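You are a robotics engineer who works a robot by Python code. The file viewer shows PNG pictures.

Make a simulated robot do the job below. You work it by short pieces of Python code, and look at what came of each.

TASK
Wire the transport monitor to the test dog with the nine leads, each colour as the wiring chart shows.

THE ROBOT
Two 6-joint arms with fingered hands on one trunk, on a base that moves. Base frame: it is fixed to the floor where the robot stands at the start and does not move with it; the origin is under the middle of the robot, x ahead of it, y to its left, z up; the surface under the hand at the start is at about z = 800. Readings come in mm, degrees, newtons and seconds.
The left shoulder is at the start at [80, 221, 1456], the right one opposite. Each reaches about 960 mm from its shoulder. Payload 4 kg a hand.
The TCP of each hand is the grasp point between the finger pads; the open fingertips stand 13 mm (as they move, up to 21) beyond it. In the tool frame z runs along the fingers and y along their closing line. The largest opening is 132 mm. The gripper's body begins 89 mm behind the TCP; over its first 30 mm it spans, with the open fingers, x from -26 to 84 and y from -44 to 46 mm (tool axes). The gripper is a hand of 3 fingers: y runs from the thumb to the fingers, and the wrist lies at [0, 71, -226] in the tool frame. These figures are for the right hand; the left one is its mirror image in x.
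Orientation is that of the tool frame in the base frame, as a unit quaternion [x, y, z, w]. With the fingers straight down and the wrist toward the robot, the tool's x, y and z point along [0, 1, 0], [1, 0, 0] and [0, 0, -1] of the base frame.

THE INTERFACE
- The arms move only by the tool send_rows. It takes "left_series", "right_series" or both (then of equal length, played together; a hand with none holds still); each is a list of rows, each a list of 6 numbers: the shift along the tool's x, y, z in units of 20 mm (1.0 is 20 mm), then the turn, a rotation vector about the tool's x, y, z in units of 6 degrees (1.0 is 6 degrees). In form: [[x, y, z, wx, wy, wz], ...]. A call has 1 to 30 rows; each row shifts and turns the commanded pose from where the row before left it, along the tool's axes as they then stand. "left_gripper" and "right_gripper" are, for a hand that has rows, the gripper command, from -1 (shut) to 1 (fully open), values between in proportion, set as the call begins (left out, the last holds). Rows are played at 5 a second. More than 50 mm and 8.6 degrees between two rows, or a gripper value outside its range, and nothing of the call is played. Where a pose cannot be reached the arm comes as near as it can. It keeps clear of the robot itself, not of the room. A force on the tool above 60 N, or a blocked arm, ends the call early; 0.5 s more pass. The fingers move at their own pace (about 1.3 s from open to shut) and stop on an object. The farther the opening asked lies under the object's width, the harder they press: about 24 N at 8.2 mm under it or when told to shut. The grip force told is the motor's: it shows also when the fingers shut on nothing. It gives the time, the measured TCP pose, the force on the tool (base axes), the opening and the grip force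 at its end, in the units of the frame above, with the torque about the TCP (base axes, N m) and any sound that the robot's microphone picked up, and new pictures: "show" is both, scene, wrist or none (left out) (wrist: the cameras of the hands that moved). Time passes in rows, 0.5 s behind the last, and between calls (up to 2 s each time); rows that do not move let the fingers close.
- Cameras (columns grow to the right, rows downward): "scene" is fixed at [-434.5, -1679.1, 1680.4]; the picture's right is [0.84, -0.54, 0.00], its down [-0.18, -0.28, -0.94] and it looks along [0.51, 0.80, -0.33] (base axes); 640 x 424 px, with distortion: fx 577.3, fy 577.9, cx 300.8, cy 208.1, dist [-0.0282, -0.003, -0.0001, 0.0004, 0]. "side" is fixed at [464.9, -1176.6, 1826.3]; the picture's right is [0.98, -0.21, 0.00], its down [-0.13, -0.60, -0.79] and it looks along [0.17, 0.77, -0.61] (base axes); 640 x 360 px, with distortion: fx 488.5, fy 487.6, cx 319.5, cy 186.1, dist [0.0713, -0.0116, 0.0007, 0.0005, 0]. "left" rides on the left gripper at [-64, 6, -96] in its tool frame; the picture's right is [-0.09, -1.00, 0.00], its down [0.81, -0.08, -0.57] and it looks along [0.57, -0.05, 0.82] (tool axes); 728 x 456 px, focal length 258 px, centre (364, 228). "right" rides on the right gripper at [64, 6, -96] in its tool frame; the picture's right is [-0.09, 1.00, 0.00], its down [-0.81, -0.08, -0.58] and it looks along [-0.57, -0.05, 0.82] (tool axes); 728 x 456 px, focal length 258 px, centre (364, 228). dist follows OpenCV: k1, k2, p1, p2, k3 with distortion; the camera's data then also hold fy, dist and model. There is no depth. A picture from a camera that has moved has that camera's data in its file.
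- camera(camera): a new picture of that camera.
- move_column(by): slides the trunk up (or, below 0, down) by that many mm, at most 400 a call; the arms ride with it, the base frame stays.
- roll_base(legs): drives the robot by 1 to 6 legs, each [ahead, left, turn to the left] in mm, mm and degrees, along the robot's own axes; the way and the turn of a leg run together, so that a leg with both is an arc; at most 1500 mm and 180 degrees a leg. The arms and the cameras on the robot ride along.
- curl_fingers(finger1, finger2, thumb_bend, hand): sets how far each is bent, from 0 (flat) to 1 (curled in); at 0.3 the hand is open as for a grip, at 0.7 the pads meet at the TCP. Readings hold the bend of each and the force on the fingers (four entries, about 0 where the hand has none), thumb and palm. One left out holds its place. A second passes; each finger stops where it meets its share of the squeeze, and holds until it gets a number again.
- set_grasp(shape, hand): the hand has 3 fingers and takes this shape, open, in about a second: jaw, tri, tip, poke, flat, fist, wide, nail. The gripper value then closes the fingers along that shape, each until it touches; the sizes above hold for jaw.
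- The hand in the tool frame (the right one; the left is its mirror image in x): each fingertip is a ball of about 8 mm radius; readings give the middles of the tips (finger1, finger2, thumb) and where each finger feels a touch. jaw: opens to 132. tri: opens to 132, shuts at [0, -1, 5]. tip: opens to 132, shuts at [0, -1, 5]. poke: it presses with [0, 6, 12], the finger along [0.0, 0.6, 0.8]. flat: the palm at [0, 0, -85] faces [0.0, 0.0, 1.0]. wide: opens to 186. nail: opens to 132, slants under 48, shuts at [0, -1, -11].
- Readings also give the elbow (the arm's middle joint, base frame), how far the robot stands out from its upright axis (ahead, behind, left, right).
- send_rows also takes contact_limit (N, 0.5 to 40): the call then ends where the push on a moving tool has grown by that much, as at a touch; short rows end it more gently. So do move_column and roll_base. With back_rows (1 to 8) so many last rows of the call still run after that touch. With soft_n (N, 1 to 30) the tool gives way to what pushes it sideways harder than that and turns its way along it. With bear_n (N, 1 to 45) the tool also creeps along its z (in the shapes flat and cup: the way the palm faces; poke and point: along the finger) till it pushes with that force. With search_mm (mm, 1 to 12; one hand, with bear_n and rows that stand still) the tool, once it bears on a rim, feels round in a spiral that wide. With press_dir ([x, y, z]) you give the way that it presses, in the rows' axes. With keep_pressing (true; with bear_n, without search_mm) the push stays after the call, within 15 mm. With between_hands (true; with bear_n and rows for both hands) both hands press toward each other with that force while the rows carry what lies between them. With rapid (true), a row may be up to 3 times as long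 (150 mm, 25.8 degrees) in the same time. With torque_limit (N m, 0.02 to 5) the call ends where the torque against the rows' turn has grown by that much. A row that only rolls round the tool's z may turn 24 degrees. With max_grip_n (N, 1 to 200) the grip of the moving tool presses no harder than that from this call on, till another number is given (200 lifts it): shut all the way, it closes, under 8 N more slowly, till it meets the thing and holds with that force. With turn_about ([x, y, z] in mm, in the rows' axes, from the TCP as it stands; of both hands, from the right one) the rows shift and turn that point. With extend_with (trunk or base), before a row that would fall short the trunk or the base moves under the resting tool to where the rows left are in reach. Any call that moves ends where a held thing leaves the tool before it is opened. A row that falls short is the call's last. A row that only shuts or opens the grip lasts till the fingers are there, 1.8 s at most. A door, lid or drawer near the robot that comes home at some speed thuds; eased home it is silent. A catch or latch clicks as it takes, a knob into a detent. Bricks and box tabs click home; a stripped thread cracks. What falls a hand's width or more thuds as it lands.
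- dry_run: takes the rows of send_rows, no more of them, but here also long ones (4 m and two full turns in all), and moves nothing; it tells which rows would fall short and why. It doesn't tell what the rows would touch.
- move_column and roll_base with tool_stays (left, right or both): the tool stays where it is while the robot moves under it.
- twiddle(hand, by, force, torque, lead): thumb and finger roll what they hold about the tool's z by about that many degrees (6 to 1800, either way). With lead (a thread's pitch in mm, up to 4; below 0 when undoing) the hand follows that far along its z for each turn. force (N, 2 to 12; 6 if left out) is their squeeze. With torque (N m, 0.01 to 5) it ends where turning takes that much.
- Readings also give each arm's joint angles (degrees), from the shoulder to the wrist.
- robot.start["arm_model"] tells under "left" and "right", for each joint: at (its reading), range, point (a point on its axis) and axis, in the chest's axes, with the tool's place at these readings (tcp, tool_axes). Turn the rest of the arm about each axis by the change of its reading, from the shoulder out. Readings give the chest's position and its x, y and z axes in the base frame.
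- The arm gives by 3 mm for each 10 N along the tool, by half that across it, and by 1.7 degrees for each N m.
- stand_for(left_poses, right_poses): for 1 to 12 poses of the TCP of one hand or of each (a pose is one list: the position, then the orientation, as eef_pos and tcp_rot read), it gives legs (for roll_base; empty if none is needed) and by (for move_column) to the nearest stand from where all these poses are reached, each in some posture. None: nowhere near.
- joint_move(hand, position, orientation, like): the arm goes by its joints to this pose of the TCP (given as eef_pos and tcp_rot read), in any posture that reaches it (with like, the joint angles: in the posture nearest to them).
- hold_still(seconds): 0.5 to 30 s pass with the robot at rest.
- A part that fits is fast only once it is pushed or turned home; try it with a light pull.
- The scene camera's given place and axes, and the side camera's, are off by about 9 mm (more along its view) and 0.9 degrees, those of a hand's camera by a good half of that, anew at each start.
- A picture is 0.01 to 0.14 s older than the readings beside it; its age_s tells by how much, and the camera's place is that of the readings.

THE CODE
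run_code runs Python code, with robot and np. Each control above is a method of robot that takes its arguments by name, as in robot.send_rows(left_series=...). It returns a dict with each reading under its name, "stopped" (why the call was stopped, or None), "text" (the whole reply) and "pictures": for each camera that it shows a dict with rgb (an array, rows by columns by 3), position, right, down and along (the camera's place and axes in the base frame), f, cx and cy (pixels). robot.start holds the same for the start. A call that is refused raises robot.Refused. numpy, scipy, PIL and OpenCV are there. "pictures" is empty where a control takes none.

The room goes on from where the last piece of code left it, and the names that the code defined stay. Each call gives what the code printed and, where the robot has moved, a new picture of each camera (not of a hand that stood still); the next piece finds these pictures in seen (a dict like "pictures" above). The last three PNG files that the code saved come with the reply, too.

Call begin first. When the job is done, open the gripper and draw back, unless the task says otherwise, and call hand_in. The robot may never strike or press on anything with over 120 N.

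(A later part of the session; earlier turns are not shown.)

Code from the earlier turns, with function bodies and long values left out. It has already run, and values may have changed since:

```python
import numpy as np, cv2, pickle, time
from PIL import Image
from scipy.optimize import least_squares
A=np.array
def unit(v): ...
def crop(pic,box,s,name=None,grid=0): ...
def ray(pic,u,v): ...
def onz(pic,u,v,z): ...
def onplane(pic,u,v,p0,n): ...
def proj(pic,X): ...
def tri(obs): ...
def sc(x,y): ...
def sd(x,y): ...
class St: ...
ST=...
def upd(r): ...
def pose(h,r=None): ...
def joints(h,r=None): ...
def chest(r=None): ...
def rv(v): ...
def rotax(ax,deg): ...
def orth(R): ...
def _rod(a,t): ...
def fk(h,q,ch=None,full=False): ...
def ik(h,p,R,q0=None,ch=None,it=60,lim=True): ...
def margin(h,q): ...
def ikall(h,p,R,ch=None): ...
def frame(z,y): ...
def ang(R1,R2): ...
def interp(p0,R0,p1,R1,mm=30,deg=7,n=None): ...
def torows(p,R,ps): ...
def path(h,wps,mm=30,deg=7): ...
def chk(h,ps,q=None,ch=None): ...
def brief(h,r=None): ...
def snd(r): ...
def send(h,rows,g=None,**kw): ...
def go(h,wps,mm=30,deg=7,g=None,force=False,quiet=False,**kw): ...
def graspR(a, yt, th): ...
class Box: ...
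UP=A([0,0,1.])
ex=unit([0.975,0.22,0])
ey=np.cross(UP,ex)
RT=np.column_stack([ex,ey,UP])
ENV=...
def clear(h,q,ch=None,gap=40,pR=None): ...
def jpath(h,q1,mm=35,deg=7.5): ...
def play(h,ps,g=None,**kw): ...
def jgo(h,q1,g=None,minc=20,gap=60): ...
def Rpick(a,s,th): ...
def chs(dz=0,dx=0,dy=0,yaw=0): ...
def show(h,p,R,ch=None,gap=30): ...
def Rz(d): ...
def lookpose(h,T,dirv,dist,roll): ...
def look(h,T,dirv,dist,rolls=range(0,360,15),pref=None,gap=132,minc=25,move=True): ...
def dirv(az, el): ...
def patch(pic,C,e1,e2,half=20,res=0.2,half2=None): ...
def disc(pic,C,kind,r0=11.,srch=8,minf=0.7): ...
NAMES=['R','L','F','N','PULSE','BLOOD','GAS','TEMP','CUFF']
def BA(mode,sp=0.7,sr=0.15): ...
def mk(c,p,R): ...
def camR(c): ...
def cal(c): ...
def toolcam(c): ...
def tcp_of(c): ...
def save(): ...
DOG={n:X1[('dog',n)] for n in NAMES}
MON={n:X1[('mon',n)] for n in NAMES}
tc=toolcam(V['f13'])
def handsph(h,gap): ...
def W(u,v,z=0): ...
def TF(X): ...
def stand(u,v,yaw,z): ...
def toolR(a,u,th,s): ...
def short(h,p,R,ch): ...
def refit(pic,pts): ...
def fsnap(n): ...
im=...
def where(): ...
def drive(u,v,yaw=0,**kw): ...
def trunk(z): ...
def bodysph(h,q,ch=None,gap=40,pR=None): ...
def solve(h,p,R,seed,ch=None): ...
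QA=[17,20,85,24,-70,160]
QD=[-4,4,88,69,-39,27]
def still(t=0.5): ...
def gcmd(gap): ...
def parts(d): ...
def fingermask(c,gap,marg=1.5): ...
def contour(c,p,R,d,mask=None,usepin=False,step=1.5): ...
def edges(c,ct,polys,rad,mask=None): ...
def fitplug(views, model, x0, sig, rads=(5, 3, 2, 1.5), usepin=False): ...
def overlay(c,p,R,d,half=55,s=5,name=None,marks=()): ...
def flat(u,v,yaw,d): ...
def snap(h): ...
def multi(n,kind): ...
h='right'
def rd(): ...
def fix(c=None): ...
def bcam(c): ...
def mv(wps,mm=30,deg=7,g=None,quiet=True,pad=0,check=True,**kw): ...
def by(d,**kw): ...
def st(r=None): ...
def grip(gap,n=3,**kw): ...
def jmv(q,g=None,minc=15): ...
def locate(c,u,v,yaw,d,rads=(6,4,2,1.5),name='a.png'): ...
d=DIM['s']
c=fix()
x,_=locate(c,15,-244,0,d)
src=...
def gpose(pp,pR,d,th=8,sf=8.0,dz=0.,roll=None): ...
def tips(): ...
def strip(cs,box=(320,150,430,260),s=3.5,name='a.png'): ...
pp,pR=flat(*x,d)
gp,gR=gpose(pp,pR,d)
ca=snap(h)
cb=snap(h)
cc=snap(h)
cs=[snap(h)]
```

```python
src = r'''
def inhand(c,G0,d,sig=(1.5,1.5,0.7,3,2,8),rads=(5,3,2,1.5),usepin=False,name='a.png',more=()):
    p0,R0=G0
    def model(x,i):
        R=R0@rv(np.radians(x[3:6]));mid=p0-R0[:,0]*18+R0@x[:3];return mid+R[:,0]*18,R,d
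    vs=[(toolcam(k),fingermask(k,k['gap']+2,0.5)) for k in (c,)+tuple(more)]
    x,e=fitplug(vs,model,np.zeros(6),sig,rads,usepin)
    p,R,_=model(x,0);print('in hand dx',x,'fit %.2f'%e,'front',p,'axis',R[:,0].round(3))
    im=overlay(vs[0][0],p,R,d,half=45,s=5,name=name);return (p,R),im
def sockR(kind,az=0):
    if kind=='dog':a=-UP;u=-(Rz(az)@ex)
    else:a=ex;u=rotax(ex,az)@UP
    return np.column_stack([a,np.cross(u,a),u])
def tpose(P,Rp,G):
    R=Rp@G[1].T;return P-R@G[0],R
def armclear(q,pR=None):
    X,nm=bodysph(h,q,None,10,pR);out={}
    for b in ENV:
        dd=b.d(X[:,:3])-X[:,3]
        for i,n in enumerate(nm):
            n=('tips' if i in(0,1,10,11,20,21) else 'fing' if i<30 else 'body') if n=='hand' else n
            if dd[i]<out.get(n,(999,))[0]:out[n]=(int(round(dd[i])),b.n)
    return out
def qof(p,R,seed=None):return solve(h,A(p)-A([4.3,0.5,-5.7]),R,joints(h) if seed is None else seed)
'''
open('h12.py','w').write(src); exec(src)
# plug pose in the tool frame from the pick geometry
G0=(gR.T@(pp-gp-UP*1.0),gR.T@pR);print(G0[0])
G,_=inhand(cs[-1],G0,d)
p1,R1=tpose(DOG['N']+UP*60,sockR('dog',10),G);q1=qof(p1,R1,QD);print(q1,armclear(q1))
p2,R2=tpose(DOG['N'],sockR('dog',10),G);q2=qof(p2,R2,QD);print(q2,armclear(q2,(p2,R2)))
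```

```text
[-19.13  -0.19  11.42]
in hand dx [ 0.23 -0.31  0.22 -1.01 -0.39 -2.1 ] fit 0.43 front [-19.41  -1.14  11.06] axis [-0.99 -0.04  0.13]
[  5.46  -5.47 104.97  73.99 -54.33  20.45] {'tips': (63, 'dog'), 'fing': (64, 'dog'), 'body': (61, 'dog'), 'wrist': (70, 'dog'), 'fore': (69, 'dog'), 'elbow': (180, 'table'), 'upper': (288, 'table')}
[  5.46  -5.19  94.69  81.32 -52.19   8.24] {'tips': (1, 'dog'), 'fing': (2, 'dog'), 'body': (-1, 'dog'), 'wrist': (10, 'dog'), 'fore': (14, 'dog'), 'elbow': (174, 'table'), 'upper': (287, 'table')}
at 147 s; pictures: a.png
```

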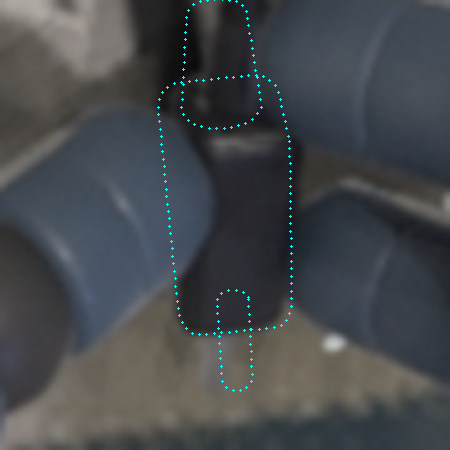

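```python
src = r'''
_hs=handsph
def handsph(h,gap):
    S=_hs(h,gap).copy();S[32]=[0,5,-133,30];S[33]=[0,22,-158,35];return S
def pathclear(wps,mm=30,deg=7,skip=0):
    p,R=ST.B;ps=[]
    for p1,R1 in wps:
        R1=R if R1 is None else R1;ps+=interp(p,R,A(p1,float),R1,mm,deg);p,R=A(p1,float),R1
    q=joints(h);cl=[];mg=99
    for a,b in ps:
        q,e=ik(h,a-A([4.3,0.5,-5.7]),b,q);cl.append(clear(h,q,gap=10,pR=(a,b)));mg=min(mg,margin(h,q))
        if e>3:raise RuntimeError('unreachable %s'%q)
    print('path: clearance',min(cl[skip:]),'joint margin %.0f'%mg,'end q',q.round(0));return min(cl[skip:])[0]
'''
open('h13.py','w').write(src); exec(src)
G=(G[0]+A([0,-1.5,0]),rotax([0,0,1],7)@G[1]);print(G[1][:,0])
p1,R1=tpose(DOG['N']+UP*70,sockR('dog',30),G)
p0,R0=ST.B
wps=[(p0+UP*50,R0),(W(40,-200,150),interp(p0,R0,p1,R1,n=3)[0][1]),(p1+UP*40,R1),(p1,R1)]
if pathclear(wps,skip=2)>25:
    mv(wps,mm=20,deg=5,pad=2);st();tips()
    c=fix();G1,_=inhand(c,G,d)
```

```text
[-0.98 -0.16  0.13]
path: clearance (70.1, 'table', 'hand0') joint margin 4 end q [ 15.   4.  98.  77. -84.  11.]
t153 uvz [  59.1 -133.2  160.1] F [ 0.4 -0.4 -0.1] gap 0.0 ff [0.0, 0.0, 0.0, 0.0, 0.0, 0.0] q [ 13.  -2. 118.  61. -65.  70.] STOP:stopped in row 25 (right hand): the held thing left the tool; the commanded pose is now the measured one 
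t153 uvz [  59.1 -133.2  160.1] F [ 0.4 -0.4 -0.1] gap 0.0 ff [0.0, 0.0, 0.0, 0.0, 0.0, 0.0] q [ 13.  -2. 118.  61. -65.  70.] STOP:stopped in row 25 (right hand): the held thing left the tool; the commanded pose is now the measured one 
   tips [[12.3, 4.9, 5.2], [-12.4, 5.1, 5.6], [-0.4, -5.0, 4.0]] touch None gf 11.5
in hand dx [ 3.1  -1.47  0.61  0.41 -1.02  9.25] fit 0.39 front [-22.55  -1.63  10.6 ] axis [-0.99  0.01  0.12]
at 153 s; pictures: scene, right, side, a.png
```

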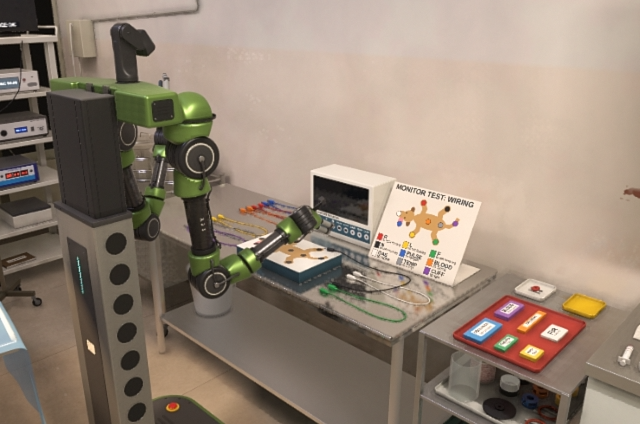

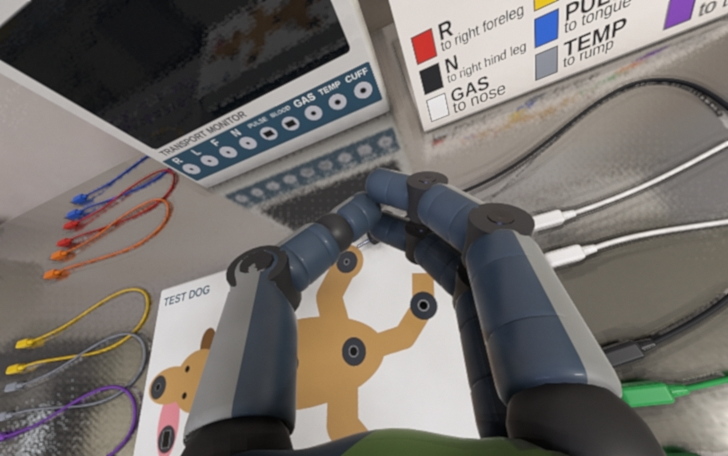

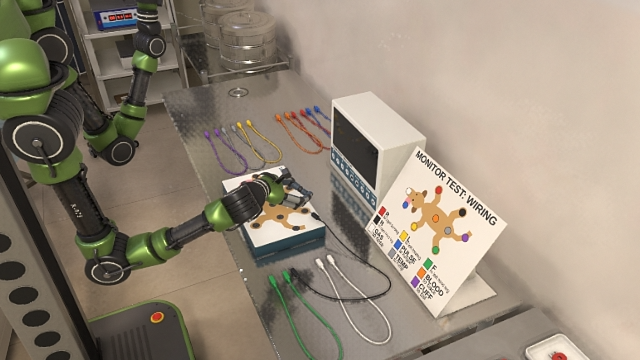

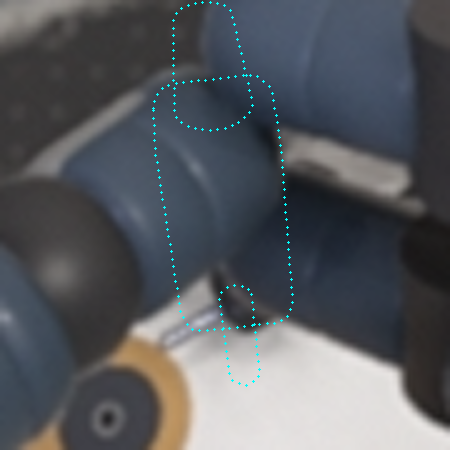

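```python
print(ST.log[-1][1][-400:])
q=qof(W(100,-120,120),toolR(ey,UP,0,-1),QA);print(q)
jmv(q,g=gcmd(60))
upd(robot.set_grasp(shape='nail',hand=h));grip(22,6,max_grip_n=200);tips()
c=fix();tc=toolcam(c)
im=crop(c,(240,130,520,330),4.5,grid=20)
for tip in ST.r['right_fingertips']:
    uv=proj(tc,tip);dd=np.linalg.norm(A(tip)-tc['position']);q=(uv-[240,130]+.5)*4.5
    cv2.circle(im,(int(q[0]),int(q[1])),int(8*258.5/dd*4.5),(255,0,0),1)
Image.fromarray(im).save('a.png')
```

```text
n about the tool's z of: [60.0, -270.0]
trunk travel left (down, up): [-569.0, 271.0]
robot x, y, heading: [-0.9, -32.9, 12.7]
stands out: [649.0, 290.0, 485.0, 368.0]
chest position: [1.3, -32.4, 1316.5]
chest axes: [[0.9758, 0.2189, -0.0018], [-0.2189, 0.9758, -0.0003], [0.0017, 0.0007, 1.0]]
stopped in row 25 (right hand): the held thing left the tool; the commanded pose is now the measured one
Traceback (most recent call last):
  File "code36", line 3, in <module>
    q=qof(W(100,-120,120),toolR(ey,UP,0,-1),QA);print(q)
RuntimeError: no ik [ -0.96  27.31  94.86  -0.59 -82.29 172.  ] 33.6
at 153 s; pictures: none, as the robot has not moved
```

```python
q=qof(W(100,-135,110),Rz(25)@toolR(ey,UP,0,-1),QA);print(q)
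jmv(q,g=gcmd(60))
upd(robot.set_grasp(shape='nail',hand=h));grip(22,6,max_grip_n=200);tips()
c=fix();tc=toolcam(c)
im=crop(c,(240,110,520,300),4.5,grid=20)
for tip in ST.r['right_fingertips']:
    uv=proj(tc,tip);dd=np.linalg.norm(A(tip)-tc['position']);q=(uv-[240,110]+.5)*4.5
    cv2.circle(im,(int(q[0]),int(q[1])),int(8*258.5/dd*4.5),(255,0,0),1)
Image.fromarray(im).save('a.png')
```

```text
[  3.98  27.6   92.41  18.26 -84.18 155.02]
right t156 p [ 698.9 -110.7  913.4] F [-0.1 -0.1  0.4] gap 58.9 gf 0.0 q [  4.  28.  92.  18. -85. 155.]  
   tips [[11.8, 18.0, -10.6], [-11.3, 18.9, -11.1], [0.5, -19.4, -11.1]] touch None gf 0.0
at 160 s; pictures: scene, right, side, a.png
```

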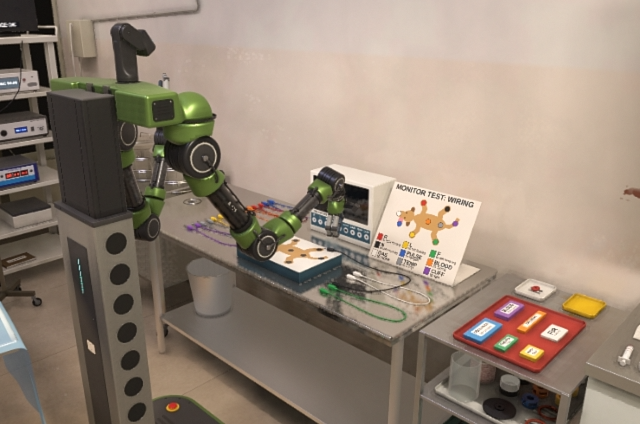

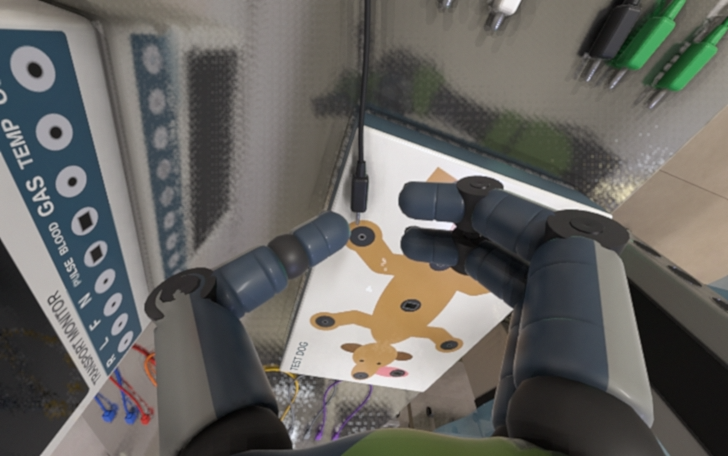

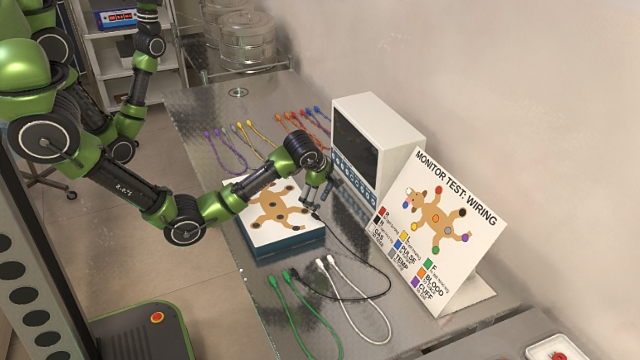

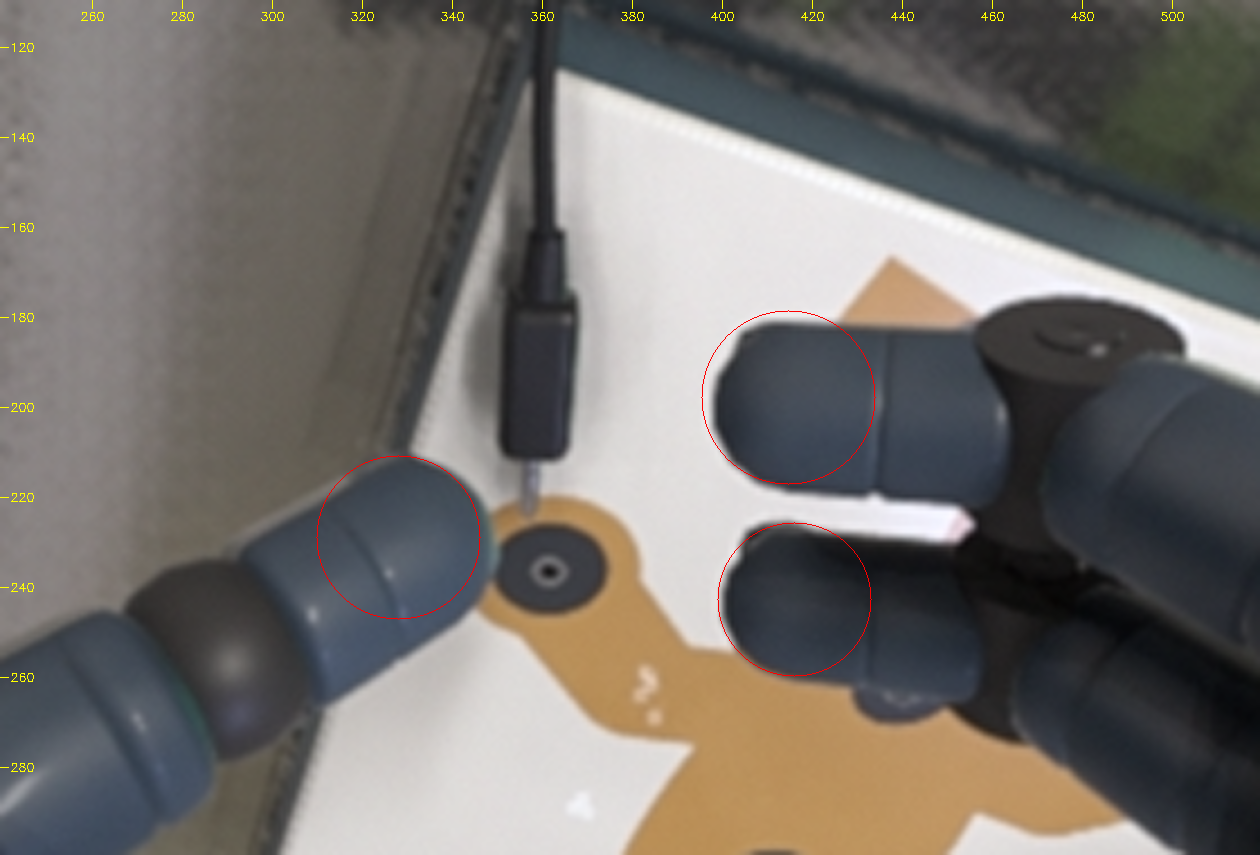

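```python
src = r'''
def pnp(c,kinds=('dog','mon'),minf=0.6,srch=6,verbose=True,skip=()):
    """camera pose from the socket discs; c has a prior pose"""
    c0=c
    for it in range(2):
        ob=[]
        for kind in kinds:
            for n in NAMES:
                if (kind,n) in skip:continue
                X=(DOG if kind=='dog' else MON)[n];nr=UP if kind=='dog' else -ex;v=c['position']-X;dist=np.linalg.norm(v)
                if v@nr/dist<0.2 or -v@c['along']<25:continue
                uv=proj(c,X)
                if not(8<uv[0]<720 and 8<uv[1]<448):continue
                o=disc(c,X,kind,r0=10.85,srch=srch if it==0 else 2,minf=minf)
                if o:ob.append((X,o['uv'],o['inl'],kind[0]+n))
        if not ob:
            if verbose:print('pnp: no discs')
            return None
        R0=camR(c0);cam=lambda x:mk(c0,c0['position']+x[:3],rv(np.radians(x[3:]))@R0)
        o=least_squares(lambda x:np.r_[np.ravel([(proj(cam(x),X)-uv)/(0.1+0.8*(1-w)) for X,uv,w,_ in ob]),x[:3]/1.2,x[3:]/0.15],np.zeros(6),loss='soft_l1',f_scale=2)
        c=cam(o.x)
    res=[np.linalg.norm(proj(c,X)-uv) for X,uv,w,_ in ob]
    if verbose:print('pnp',[b[3] for b in ob],'shift',(o.x[:3]@RT).round(1),o.x[3:],'maxres %.2f'%max(res))
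    return c
def vfix(c=None,**kw):
    c=fix(c);k=pnp(c,**kw)
    if k is None:return c
    ST.B=tcp_of(k);ST.off=rd()[0]-ST.B[0];return k
'''
open('h14.py','w').write(src); exec(src)
c=vfix()
ZD=842.4
def tipheights():
    p,R=ST.B;return ((A(ST.r['right_fingertips'])@R.T+p)[:,2]-ZD).round(1)
for shp,z0 in(('nail',4),('jaw',20)):
    mv((W(-35,-105,90),Rz(25)@toolR(ey,UP,0,-1)))
    upd(robot.set_grasp(shape=shp,hand=h));grip(12,6)
    for ro in(7,-7):
        R=Rz(25)@rotax(ey,ro)@toolR(ey,UP,0,-1)
        mv((W(-35,-105,42.4+z0+3),R),pad=1)
        mv((W(-35,-105,42.4+z0-14),R),mm=1.5,contact_limit=2)
        for k in range(2):
            by([0,0,-1.0-1.5*k],pad=3);vfix(verbose=False);print(shp,ro,'Fz',ST.r['right_mean force'][2],tipheights(),ST.r['right_finger forces'],ST.r['right_fingertips'])
        by([0,0,12])
mv((W(-35,-105,90),Rz(25)@toolR(ey,UP,0,-1)));c=vfix()
```

```text
pnp ['dR', 'dL', 'dN', 'dPULSE', 'dBLOOD', 'dGAS', 'mR', 'mL', 'mF', 'mN', 'mPULSE', 'mBLOOD', 'mGAS', 'mTEMP', 'mCUFF'] shift [1.2 0.3 0.8] [0.01 0.03 0.07] maxres 1.23
t169 uvz [ -34.3 -104.8   42.2] F [ 0.5 -0.2  0. ] gap 11.3 ff [0.0, 0.1, 0.0, 0.1, 0.3, 0.0] q [ -1.   8. 110.  13. -87. 158.] STOP:stopped in row 6 (right hand): the force on the tool changed by as much as was asked; the commanded pose now l 
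nail 7 Fz 2.23 [12.2 12.3 10.3] [0.1, 0.0, 0.0, 0.0, 2.6, 0.1] [[12.1, 12.3, -10.8], [-11.6, 13.7, -10.8], [0.2, -13.5, -11.9]]
nail 7 Fz 4.84 [11.7 11.8 10.6] [0.0, 0.1, 0.0, 0.0, 5.1, 0.1] [[12.1, 12.3, -10.8], [-11.6, 13.7, -10.8], [0.8, -13.4, -12.7]]
t174 uvz [ -36.6 -105.1   42.1] F [-0.9  0.4  0. ] gap 10.8 ff [0.1, 0.0, 0.0, 0.1, 0.0, 0.1] q [  3.  -0. 117.  20. -74. 154.] STOP:stopped in row 6 (right hand): the force on the tool changed by as much as was asked; the commanded pose now l 
nail -7 Fz 1.13 [ 8.6  8.7 13.3] [0.7, 1.9, 0.0, 0.1, 0.0, 0.0] [[12.1, 12.3, -10.8], [-12.2, 14.2, -11.1], [-0.3, -15.1, -12.3]]
nail -7 Fz 6.03 [ 8.4  8.3 12. ] [3.4, 3.2, 0.0, 0.0, 0.1, 0.1] [[12.1, 13.2, -11.9], [-12.0, 13.4, -11.9], [-0.3, -15.1, -12.3]]
t185 uvz [ -34.7 -104.3   58.2] F [ 0.4 -0.1 -0.2] gap 12.2 ff [0.1, 0.0, 0.0, 0.1, 0.0, 0.0] q [ -1.   9. 112.  13. -90. 159.] STOP:stopped in row 5 (right hand): the force on the tool changed by as much as was asked; the commanded pose now l 
jaw 7 Fz 3.27 [13.2 13.  10.9] [0.1, 0.1, 0.0, 0.0, 4.1, 0.0] [[12.0, 14.1, 5.1], [-12.0, 13.2, 5.2], [0.1, -13.5, 4.2]]
jaw 7 Fz 7.16 [13.  12.8 10.8] [0.0, 0.0, 0.0, 0.0, 7.4, 0.0] [[12.0, 14.1, 5.1], [-12.0, 13.2, 5.2], [0.1, -13.5, 4.2]]
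t191 uvz [ -36.3 -104.4   59.3] F [-0.2  0.7 -0.1] gap 11.8 ff [0.0, 0.3, 0.0, 0.1, 0.0, 0.1] q [  3.   1. 118.  21. -77. 155.] STOP:stopped in row 5 (right hand): the force on the tool changed by as much as was asked; the commanded pose now l 
jaw -7 Fz 0.84 [ 9.3  9.4 13.2] [0.0, 1.4, 0.1, 0.0, 0.0, 0.0] [[12.0, 14.1, 5.1], [-11.4, 13.3, 5.1], [-0.3, -15.5, 4.6]]
jaw -7 Fz 5.28 [ 9.8  9.2 13. ] [3.4, 2.8, 0.0, 0.0, 0.0, 0.0] [[11.6, 12.6, 4.5], [-11.4, 13.3, 5.1], [-0.3, -15.5, 4.6]]
pnp ['dR', 'dL', 'dN', 'dPULSE', 'dTEMP', 'dCUFF'] shift [1.6 0.3 0.3] [ 0.07 -0.04  0.05] maxres 0.08
at 194 s; pictures: scene, right, side
```

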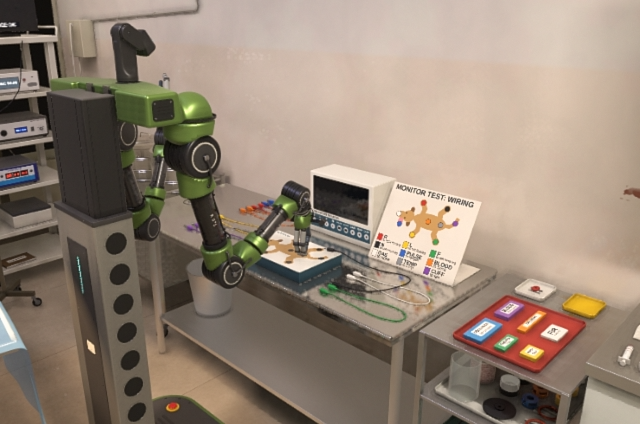

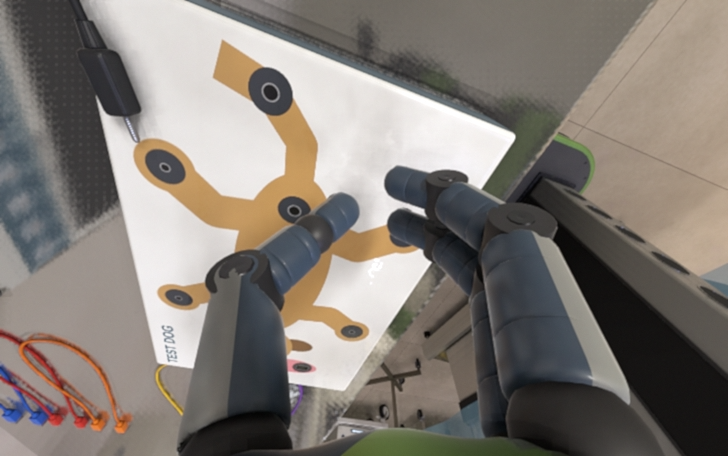

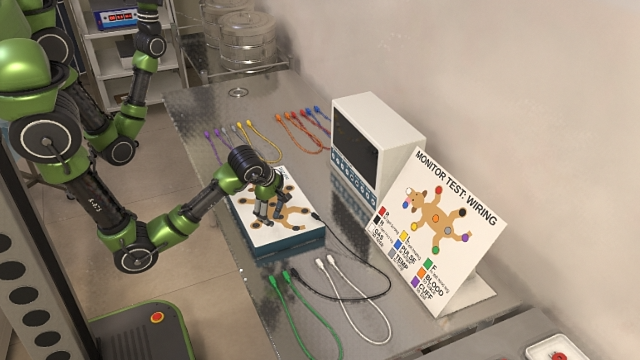

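```python
src = r'''
def flat(u,v,yaw,d,z=None):
    return W(u,v,(ST.zs if z is None else z)-800+d['H']/2),Rz(yaw)@np.column_stack([ey,-ex,UP])
def gpose(pp,pR,d,th=5,sf=1.0,dz=0.):
    a,u=pR[:,0],pR[:,2];R=toolR(a,u,th,-1);t=np.radians(th)
    roll=np.degrees((12*np.sin(t)-0.6)/28.)
    Rr=rotax(a,abs(roll))
    if ((Rr@R[:,1])@u)*roll<0:Rr=Rr.T
    R=Rr@R
    mid=pp-a*(sf+12*np.cos(t))+u*(-d['H']/2+9.4+12*np.sin(t)-14*np.sin(np.radians(roll))+dz)
    return mid-5.0*R[:,2],R
'''
open('h15.py','w').write(src); exec(src)
ST.zs=ZD-0.3
X=TF(onz(c,134,112,ZD+6));X2=TF(onz(c,95,52,ZD+6));yw=np.degrees(np.arctan2(-(X-X2)[0],(X-X2)[1]));print(X,yw)
x,_=locate(c,X[0],X[1],yw,d,name=None)
pp,pR=flat(*x,d);gp,gR=gpose(pp,pR,d)
mv([(gp+UP*45,gR),(gp+UP*18,gR)],g=gcmd(34),pad=2)
c=vfix();x,im0=locate(c,*x,d,rads=(4,2,1.5),name=None)
pp,pR=flat(*x,d);gp,gR=gpose(pp,pR,d)
mv((gp+UP*5,gR),g=gcmd(20),pad=1)
mv((gp-UP*4,gR),mm=1.5,contact_limit=2.5);by([0,0,-0.7],pad=2);st()
ca=vfix();print('tip heights',tipheights())
grip(0,8,max_grip_n=6);st();tips();cb=snap(h)
by([0,0,8],mm=4,pad=2);st();tips();cc=snap(h)
still(30);st();tips();cd=snap(h)
strip([ca,cb,cc,cd],s=3,box=(315,150,425,270))
```

```text
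[ 91.15 -99.4   48.4 ] 29.282281862241373
plug [ 96.13 -96.68  14.85] fit 0.49
pnp ['dR', 'dN', 'dPULSE', 'dBLOOD', 'dGAS', 'dCUFF', 'mR', 'mL', 'mF', 'mN', 'mPULSE', 'mBLOOD', 'mGAS'] shift [ 1.1 -0.7  0.4] [-0.02  0.16  0.08] maxres 0.27
plug [ 95.47 -96.83  15.25] fit 0.26
t199 uvz [  97.7 -108.9   59. ] F [ 0.3 -0.4 -0.4] gap 18.9 ff [0.3, 0.0, 0.0, 0.1, 0.1, 0.1] q [  2.  25.  88.  15. -76. 166.] STOP:stopped in row 5 (right hand): the force on the tool changed by as much as was asked; the commanded pose now l 
t199 uvz [  97.4 -108.8   58.9] F [-0.7  0.6  1.2] gap 18.9 ff [1.5, 0.0, 0.1, 0.0, 0.1, 0.0] q [  2.  25.  88.  15. -76. 166.]  
pnp ['dR', 'dF', 'dN', 'dPULSE', 'dBLOOD', 'dGAS', 'dCUFF', 'mR', 'mL', 'mF', 'mN', 'mPULSE', 'mBLOOD'] shift [1.1 0.1 0.2] [0.07 0.02 0.16] maxres 0.22
tip heights [10.3 12.4 12.4]
t202 uvz [  97.3 -109.3   58.9] F [-1.  -0.4  1.8] gap 8.0 ff [4.5, 3.2, 0.0, 0.0, 5.9, 0.0] q [  2.  25.  88.  15. -76. 166.]  
   tips [[12.3, 14.0, 4.3], [-12.3, 13.2, 5.7], [-0.6, -12.3, 3.7]] touch [[14.1, 10.1, 8.6], [-11.4, 7.3, 4.4], [-0.7, -5.2, 3.9]] gf 6.1
t203 uvz [  98.1 -108.5   66.5] F [-0.1  0.1 -0.1] gap 7.9 ff [3.2, 3.4, 0.0, 0.0, 6.6, 0.0] q [  2.  25.  88.  15. -77. 166.]  
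   tips [[12.3, 14.0, 4.3], [-12.3, 13.2, 5.7], [-0.6, -12.3, 3.7]] touch [[12.0, 7.4, 5.0], [-11.1, 6.5, 4.8], [0.0, -5.1, 4.5]] gf 6.2
t233 uvz [  98.1 -108.5   66.5] F [ 0.  -0.1 -0.1] gap 8.2 ff [2.8, 3.0, 0.0, 0.1, 5.8, 0.0] q [  2.  25.  88.  15. -77. 166.]  
   tips [[12.0, 12.9, 4.9], [-12.3, 12.1, 5.9], [0.0, -13.7, 4.7]] touch [[12.3, 6.8, 5.4], [-11.3, 5.9, 4.7], [-0.5, -6.7, 3.7]] gf 6.0
at 233 s; pictures: scene, right, side, a.png
```

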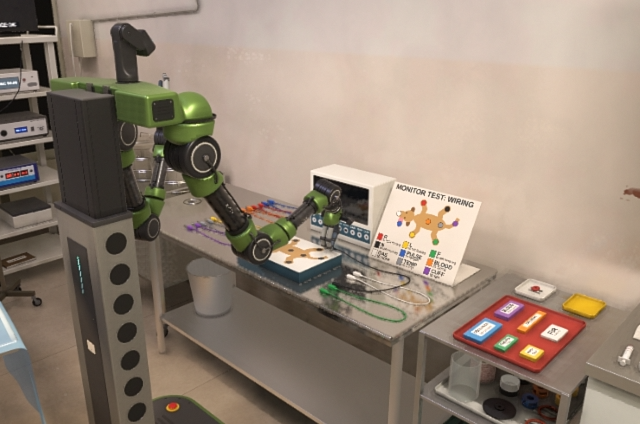

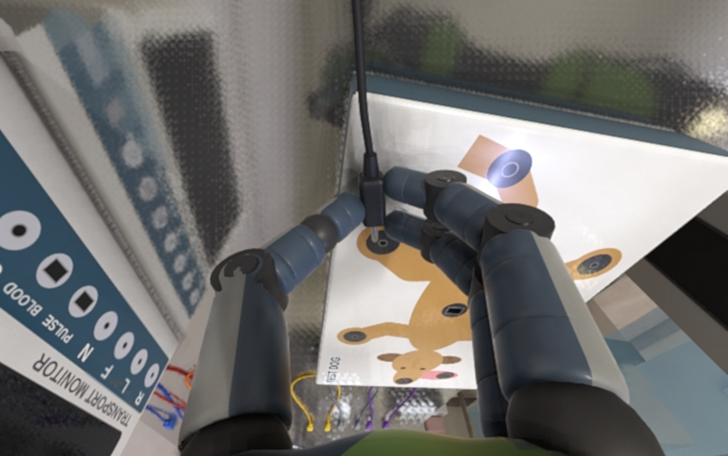

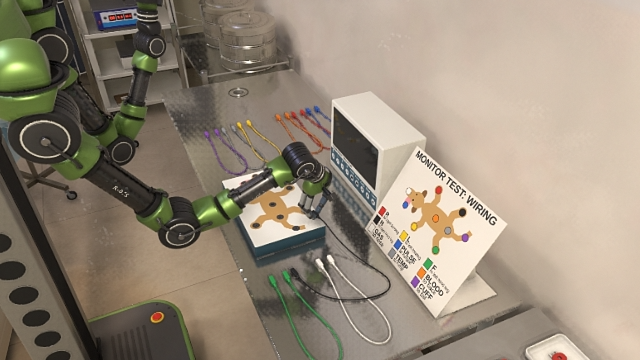

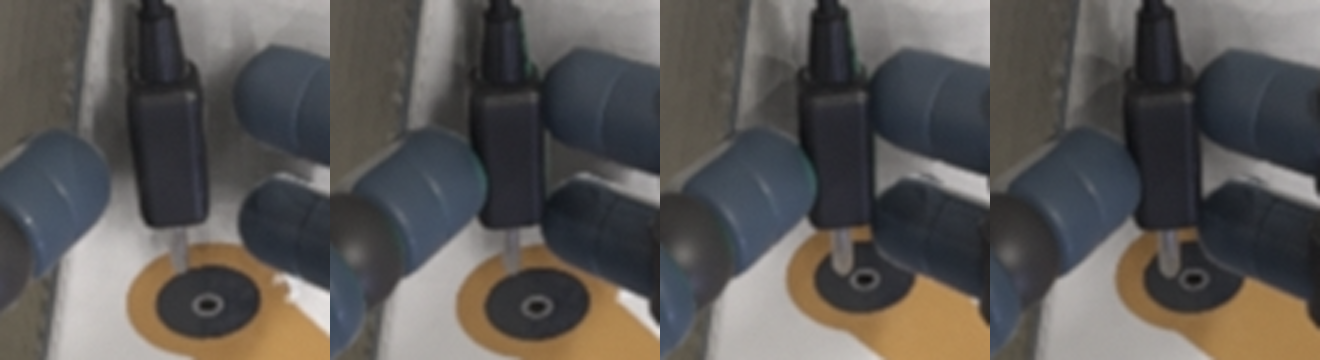

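```python
pb,Rb=tcp_of(ca);G0=(Rb.T@(pp-pb),Rb.T@pR);print(G0[0],G0[1][:,0])
G,im1=inhand(cd,G0,d,sig=(1,2,0.5,3,1,5),usepin=True,name=None)
p1,R1=tpose(DOG['N']+UP*45,sockR('dog',40),G)
p0,R0=ST.B
wps=[(p0+UP*25,R0),(p1+UP*10,R1),(p1,R1)]
if pathclear(wps,skip=1)>15:
    mv(wps,mm=10,deg=3.5,pad=2);st();tips()
    c=vfix();G1,im2=inhand(c,G,d,sig=(1,2,0.5,3,1.5,5),usepin=True,name=None)
    Image.fromarray(np.hstack([im1,im2])).save('a.png')
```

```text
[-11.56  -0.04  11.38] [-1.   -0.    0.09]
in hand dx [ 0.47  0.97  0.24  1.88 -0.6  -1.18] fit 0.37 front [-12.07   0.56  11.  ] axis [-1.   -0.02  0.08]
path: clearance (34.4, 'dog', 'hand10') joint margin 5 end q [  18.   12.   78.   86. -100.    2.]
t243 uvz [ 73.1 -75.8 100.6] F [-0.3 -0.1 -0.4] gap 7.2 ff [3.4, 3.1, 0.0, 0.0, 6.4, 0.0] q [  19.   12.   78.   86. -100.    2.]  
   tips [[11.8, 12.8, 5.4], [-11.4, 13.7, 6.5], [-0.7, -12.1, 3.4]] touch [[11.6, 7.9, 5.4], [-10.5, 7.1, 6.1], [0.0, -5.8, 4.5]] gf 6.2
pnp ['dR', 'dL', 'dN', 'dPULSE', 'dGAS', 'mR', 'mL', 'mF', 'mN', 'mPULSE', 'mBLOOD', 'mGAS', 'mTEMP', 'mCUFF'] shift [ 0.8 -0.1  0.6] [0.04 0.16 0.02] maxres 0.16
in hand dx [-0.53 -0.    0.05 -1.08 -0.45  0.67] fit 0.38 front [-11.56   0.78  10.77] axis [-1.   -0.01  0.07]
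at 243 s; pictures: scene, right, side, a.png
```

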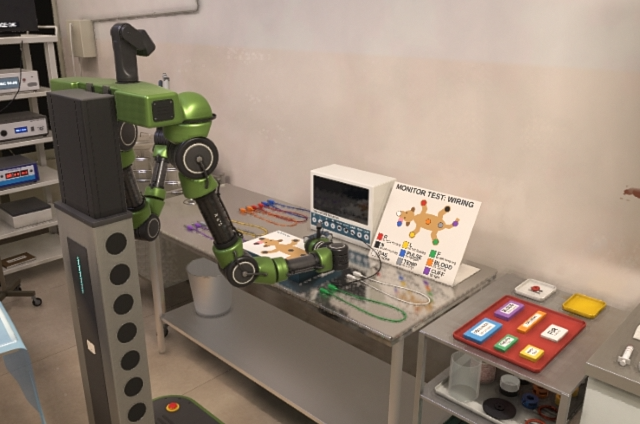

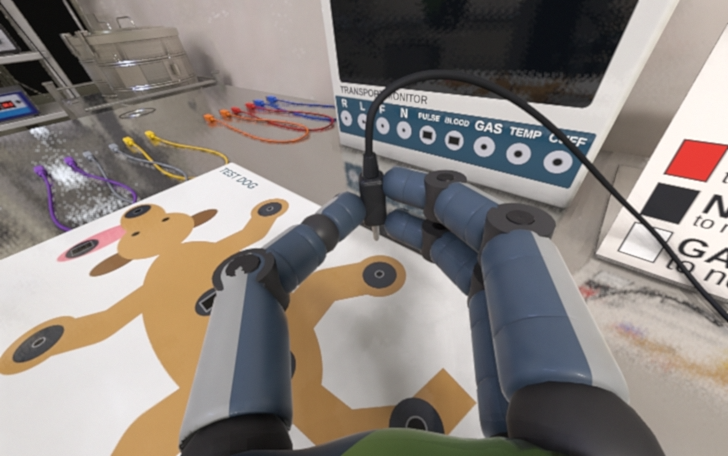

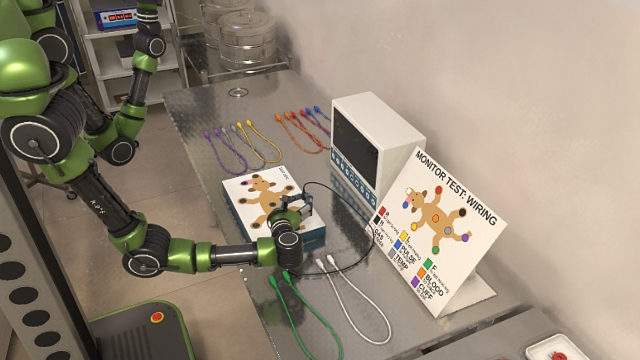

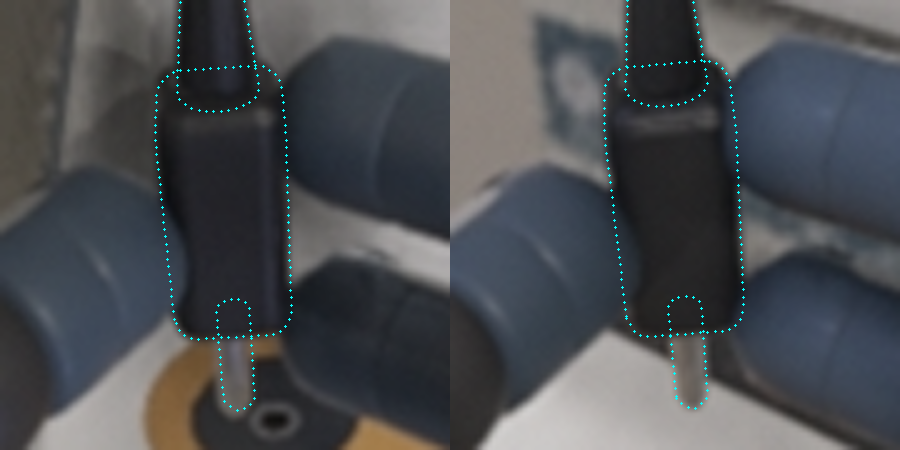

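```python
G=G1
def at(kind,n,ht,az,G,pitch=0):
    Rp=sockR(kind,az);S=(DOG if kind=='dog' else MON)[n]
    if pitch:Rp=Rp@rotax([0,1,0],pitch)
    return tpose(S-Rp[:,0]*ht,Rp,G)
for pt in(0,3,-3):
    p,R=at('dog','N',8,40,G,pt);print(pt,armclear(qof(p,R),(p,R)))
```

```text
0 {'tips': (0, 'dog'), 'fing': (0, 'dog'), 'body': (0, 'dog'), 'wrist': (17, 'dog'), 'fore': (31, 'table'), 'elbow': (95, 'table'), 'upper': (201, 'table')}
3 {'tips': (-1, 'dog'), 'fing': (-3, 'dog'), 'body': (-8, 'dog'), 'wrist': (12, 'dog'), 'fore': (19, 'table'), 'elbow': (93, 'table'), 'upper': (200, 'table')}
-3 {'tips': (0, 'dog'), 'fing': (1, 'dog'), 'body': (7, 'dog'), 'wrist': (23, 'dog'), 'fore': (44, 'table'), 'elbow': (97, 'table'), 'upper': (202, 'table')}
at 243 s; pictures: none, as the robot has not moved
```

```python
def tipoff(kind,n,G,d):
    p,R=ST.B;tip=p+R@(G[0]+G[1][:,0]*d['pl']);return ((tip-(DOG if kind=='dog' else MON)[n])@RT).round(1)
mv(at('dog','N',19,40,G,-2),mm=10,pad=2)
c=vfix();print('tip',tipoff('dog','N',G,d))
mv(at('dog','N',16,40,G,-2),mm=10,pad=2)
c=vfix();print('tip',tipoff('dog','N',G,d));cs=[c]
mv(at('dog','N',16,40,G,-2),mm=10,pad=1)
r=mv(at('dog','N',8,40,G,-2),mm=1,contact_limit=2.5);st();tips()
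c=vfix();print('tip',tipoff('dog','N',G,d));cs.append(c)
strip(cs,s=5,box=(325,150,425,270))
```

```text
pnp ['dR', 'dN', 'dPULSE', 'dBLOOD', 'dGAS', 'dCUFF', 'mR', 'mL', 'mN', 'mPULSE', 'mBLOOD', 'mGAS', 'mTEMP', 'mCUFF'] shift [ 1.1 -0.3  0.3] [0.01 0.1  0.1 ] maxres 0.20
tip [0.8 0.6 4.9]
pnp ['dR', 'dN', 'dPULSE', 'dBLOOD', 'dGAS', 'dCUFF', 'mR', 'mL', 'mN', 'mPULSE', 'mBLOOD', 'mGAS', 'mTEMP', 'mCUFF'] shift [-0.2 -0.9  0.3] [-0.02 -0.03  0.01] maxres 0.19
tip [0.3 0.  1.9]
t248 uvz [ 76.1 -74.7  65.9] F [-0.2  1.2 -0.3] gap 8.1 ff [3.0, 3.5, 0.0, 0.0, 6.4, 0.0] q [ 18.  13.  72.  84. -98.  -3.] STOP:stopped in row 9 (right hand): the force on the tool changed by as much as was asked; the commanded pose now l 
t248 uvz [ 76.1 -74.7  65.9] F [-0.2  1.2 -0.3] gap 8.1 ff [3.0, 3.5, 0.0, 0.0, 6.4, 0.0] q [ 18.  13.  72.  84. -98.  -3.] STOP:stopped in row 9 (right hand): the force on the tool changed by as much as was asked; the commanded pose now l 
   tips [[12.2, 14.4, 4.8], [-12.7, 11.9, 4.8], [-0.7, -12.1, 3.4]] touch [[12.2, 6.8, 4.3], [-11.9, 6.8, 5.5], [-0.1, -5.0, 3.5]] gf 6.1
pnp ['dR', 'dPULSE', 'dBLOOD', 'dGAS', 'dCUFF', 'mR', 'mL', 'mN', 'mPULSE', 'mBLOOD', 'mGAS', 'mTEMP', 'mCUFF'] shift [-0.1  0.  -0.6] [0.02 0.05 0.14] maxres 0.27
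tip [-0.1 -0.1 -3.8]
at 248 s; pictures: scene, right, side, a.png
```

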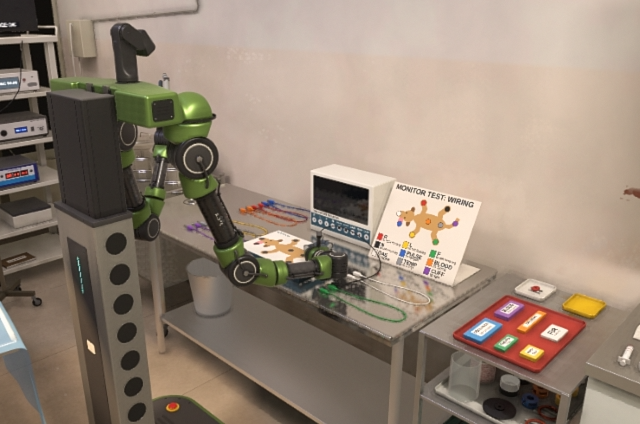

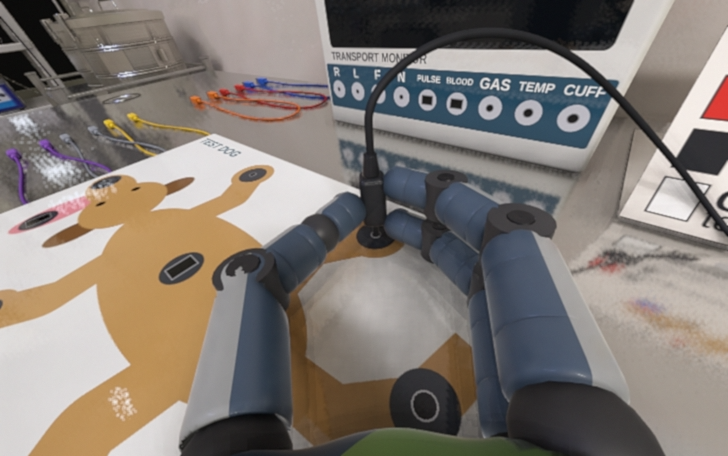

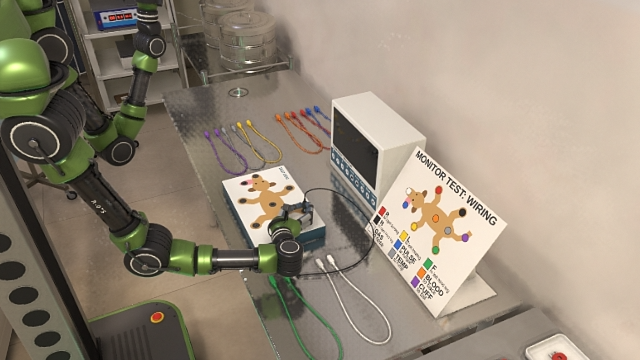

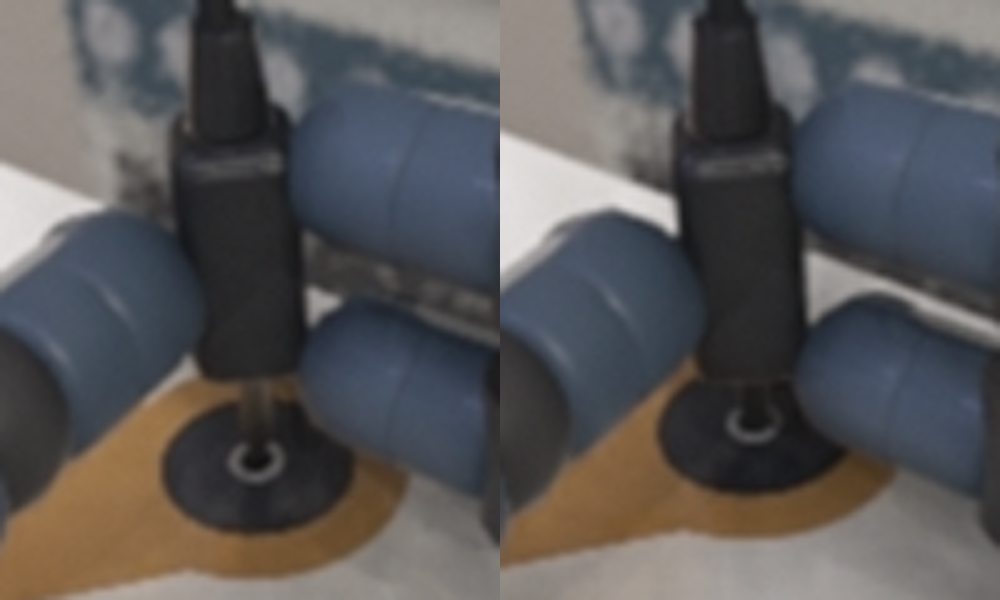

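```python
for k in range(6):
    r=by([0,0,-1.],pad=3)
    c=vfix(verbose=False) if k%2 else None
    print(k,tipoff('dog','N',G,d),(A(r['right_mean force'])@RT).round(1),r['right_finger forces'],r['right_touch'],snd(r))
    if r['right_mean force'][2]>4.5:break
c=vfix();G2,_=inhand(c,G,d,sig=(2,2,0.5,3,2,5));print(tipoff('dog','N',G2,d))
```

```text
0 [-0.1 -0.1 -4.8] [0.2 0.8 1.3] [3.1, 3.0, 0.0, 0.0, 6.6, 0.0] [[11.7, 8.4, 5.2], [-11.0, 6.4, 5.3], [-0.6, -5.1, 4.3]] 
1 [-0.6 -0.4 -4.1] [0.8 0.6 2.5] [3.1, 3.4, 0.1, 0.0, 6.3, 0.1] [[12.1, 6.5, 5.5], [-10.5, 7.2, 4.5], [0.0, -5.1, 4.2]] 
2 [-0.6 -0.4 -5.1] [0.2 1.1 3.7] [3.3, 2.9, 0.0, 0.0, 6.7, 0.0] [[12.3, 7.9, 5.3], [-10.5, 7.5, 3.8], [0.2, -5.0, 4.1]] 
3 [-0.6 -0.4 -5.8] [0.5 0.8 2.6] [3.0, 3.5, 0.0, 0.1, 6.2, 0.1] [[11.9, 6.7, 5.4], [-10.8, 7.4, 4.7], [-0.3, -5.0, 4.2]] 
4 [-0.6 -0.4 -6.8] [-0.2  0.7  3.7] [3.1, 4.0, 0.1, 0.0, 6.8, 0.0] [[11.9, 8.5, 4.8], [-13.4, 7.8, 5.0], [-0.1, -5.3, 3.1]] 
5 [-0.3 -0.3 -7.4] [0.4 0.3 5.2] [3.0, 4.7, 0.0, 0.1, 6.5, 0.0] [[12.2, 6.8, 5.4], [-12.5, 9.0, 5.1], [-0.1, -4.7, 4.2]] 
pnp ['dR', 'dPULSE', 'dBLOOD', 'dGAS', 'dCUFF', 'mR', 'mL', 'mN', 'mPULSE', 'mBLOOD', 'mGAS', 'mTEMP', 'mCUFF'] shift [ 0.5  0.1 -1.2] [0.   0.1  0.04] maxres 0.31
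in hand dx [-0.84  0.53 -0.16 -0.36 -0.17 -0.95] fit 0.27 front [-10.71   1.02  10.81] axis [-1.   -0.03  0.07]
[-0.3 -0.3 -6.5]
at 253 s; pictures: scene, right, side, a.png
```

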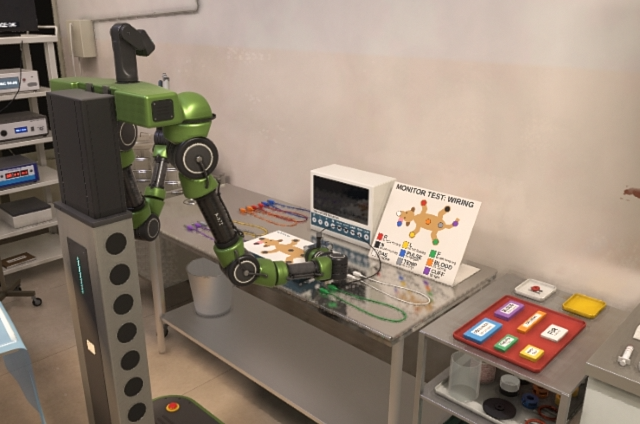

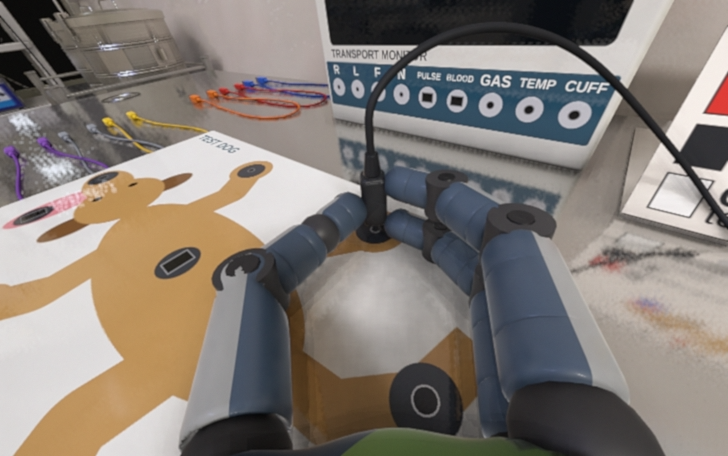

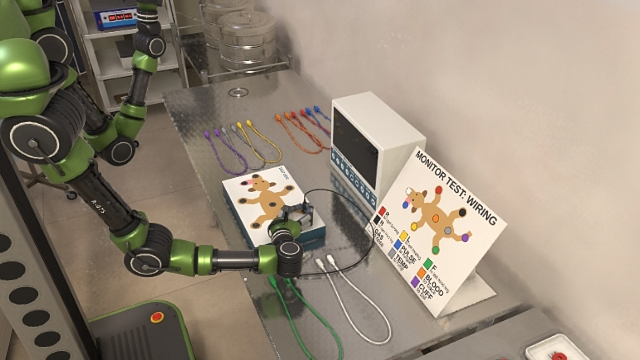

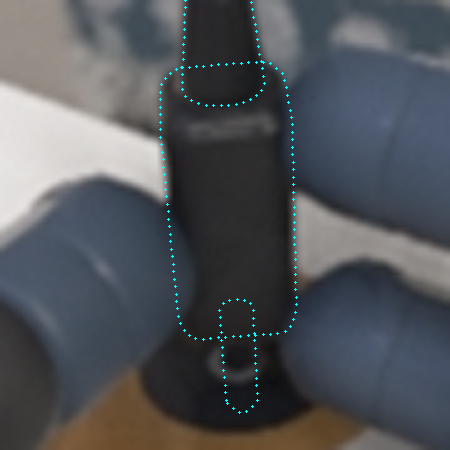

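```python
src = r'''
def at(kind,n,ht,az,G,pitch=0):
    Rp=sockR(kind,az);S=(DOG if kind=='dog' else MON)[n]
    if pitch:Rp=Rp@rotax([0,1,0],pitch)
    return tpose(S-Rp[:,0]*ht,Rp,G)
def tipoff(kind,n,G,d):
    p,R=ST.B;tip=p+R@(G[0]+G[1][:,0]*d['pl']);return ((tip-(DOG if kind=='dog' else MON)[n])@RT).round(1)
def Gdeep(th=14,sf=10.,yaw=7.,zc=5.0):
    Rt=toolR(A([1.,0,0]),UP,th,-1);R=rotax([0,0,1],yaw)@Rt.T
    return A([0,0.3,zc])+R[:,0]*(sf+12*np.cos(np.radians(th))),R
def insock(c,kind,n,ht,az,d,name='a.png',sht=4,usepin=False,rads=(5,3,2,1.5)):
    S=(DOG if kind=='dog' else MON)[n];R0=sockR(kind,az)
    def model(x,i):
        R=R0@rv(np.radians(x[1:4]));return S-R[:,0]*x[0]+R0[:,1]*x[4]+R0[:,2]*x[5],R,d
    x,e=fitplug([(c,fingermask(c,c['gap']+1,0.5))],model,[ht,0,0,0,0,0],[sht,8,1.5,3,.3,.15],rads,usepin)
    print('in socket: stands out %.1f'%x[0],'roll,pitch,yaw',x[1:4],'fit %.2f'%e)
    return x,overlay(c,*model(x,0),half=45,s=5,name=name)
'''
open('h16.py','w').write(src); exec(src)
by([0,0,1.2],pad=1);grip(20,5);st()
GD=Gdeep();print(GD[0],GD[1][:,0])
p,R=at('dog','N',7.3,40,GD);print(armclear(qof(p,R),(p,R)))
mv([(ST.B[0]+UP*3,None),(p,R)],mm=4,deg=3,pad=2);st()
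c=vfix();xs,_=insock(c,'dog','N',7.3,40,d)
```

```text
t257 uvz [ 76.8 -75.4  60.9] F [-0.4  0.5  0.5] gap 17.8 ff [0.0, 0.5, 0.1, 0.0, 0.0, 0.0] q [ 19.  13.  71.  84. -98.  -4.]  
[-20.84  -2.26  10.24] [-0.96 -0.12  0.24]
{'tips': (11, 'dog'), 'fing': (14, 'dog'), 'body': (28, 'dog'), 'wrist': (48, 'dog'), 'fore': (70, 'dog'), 'elbow': (103, 'table'), 'upper': (201, 'table')}
t258 uvz [ 78.9 -70.3  71.9] F [-0.  -0.3  0.2] gap 18.2 ff [0.1, 0.1, 0.0, 0.0, 0.1, 0.1] q [ 17.  13.  80.  75. -99.   5.]  
pnp ['dR', 'dN', 'dBLOOD', 'dGAS', 'mR', 'mL', 'mF', 'mN', 'mBLOOD', 'mGAS', 'mTEMP', 'mCUFF'] shift [ 1.3 -0.8 -0.1] [0.07 0.02 0.01] maxres 0.19
in socket: stands out 7.1 roll,pitch,yaw [ 1.31 -0.17 -1.35] fit 0.36
at 258 s; pictures: scene, right, side, a.png
```

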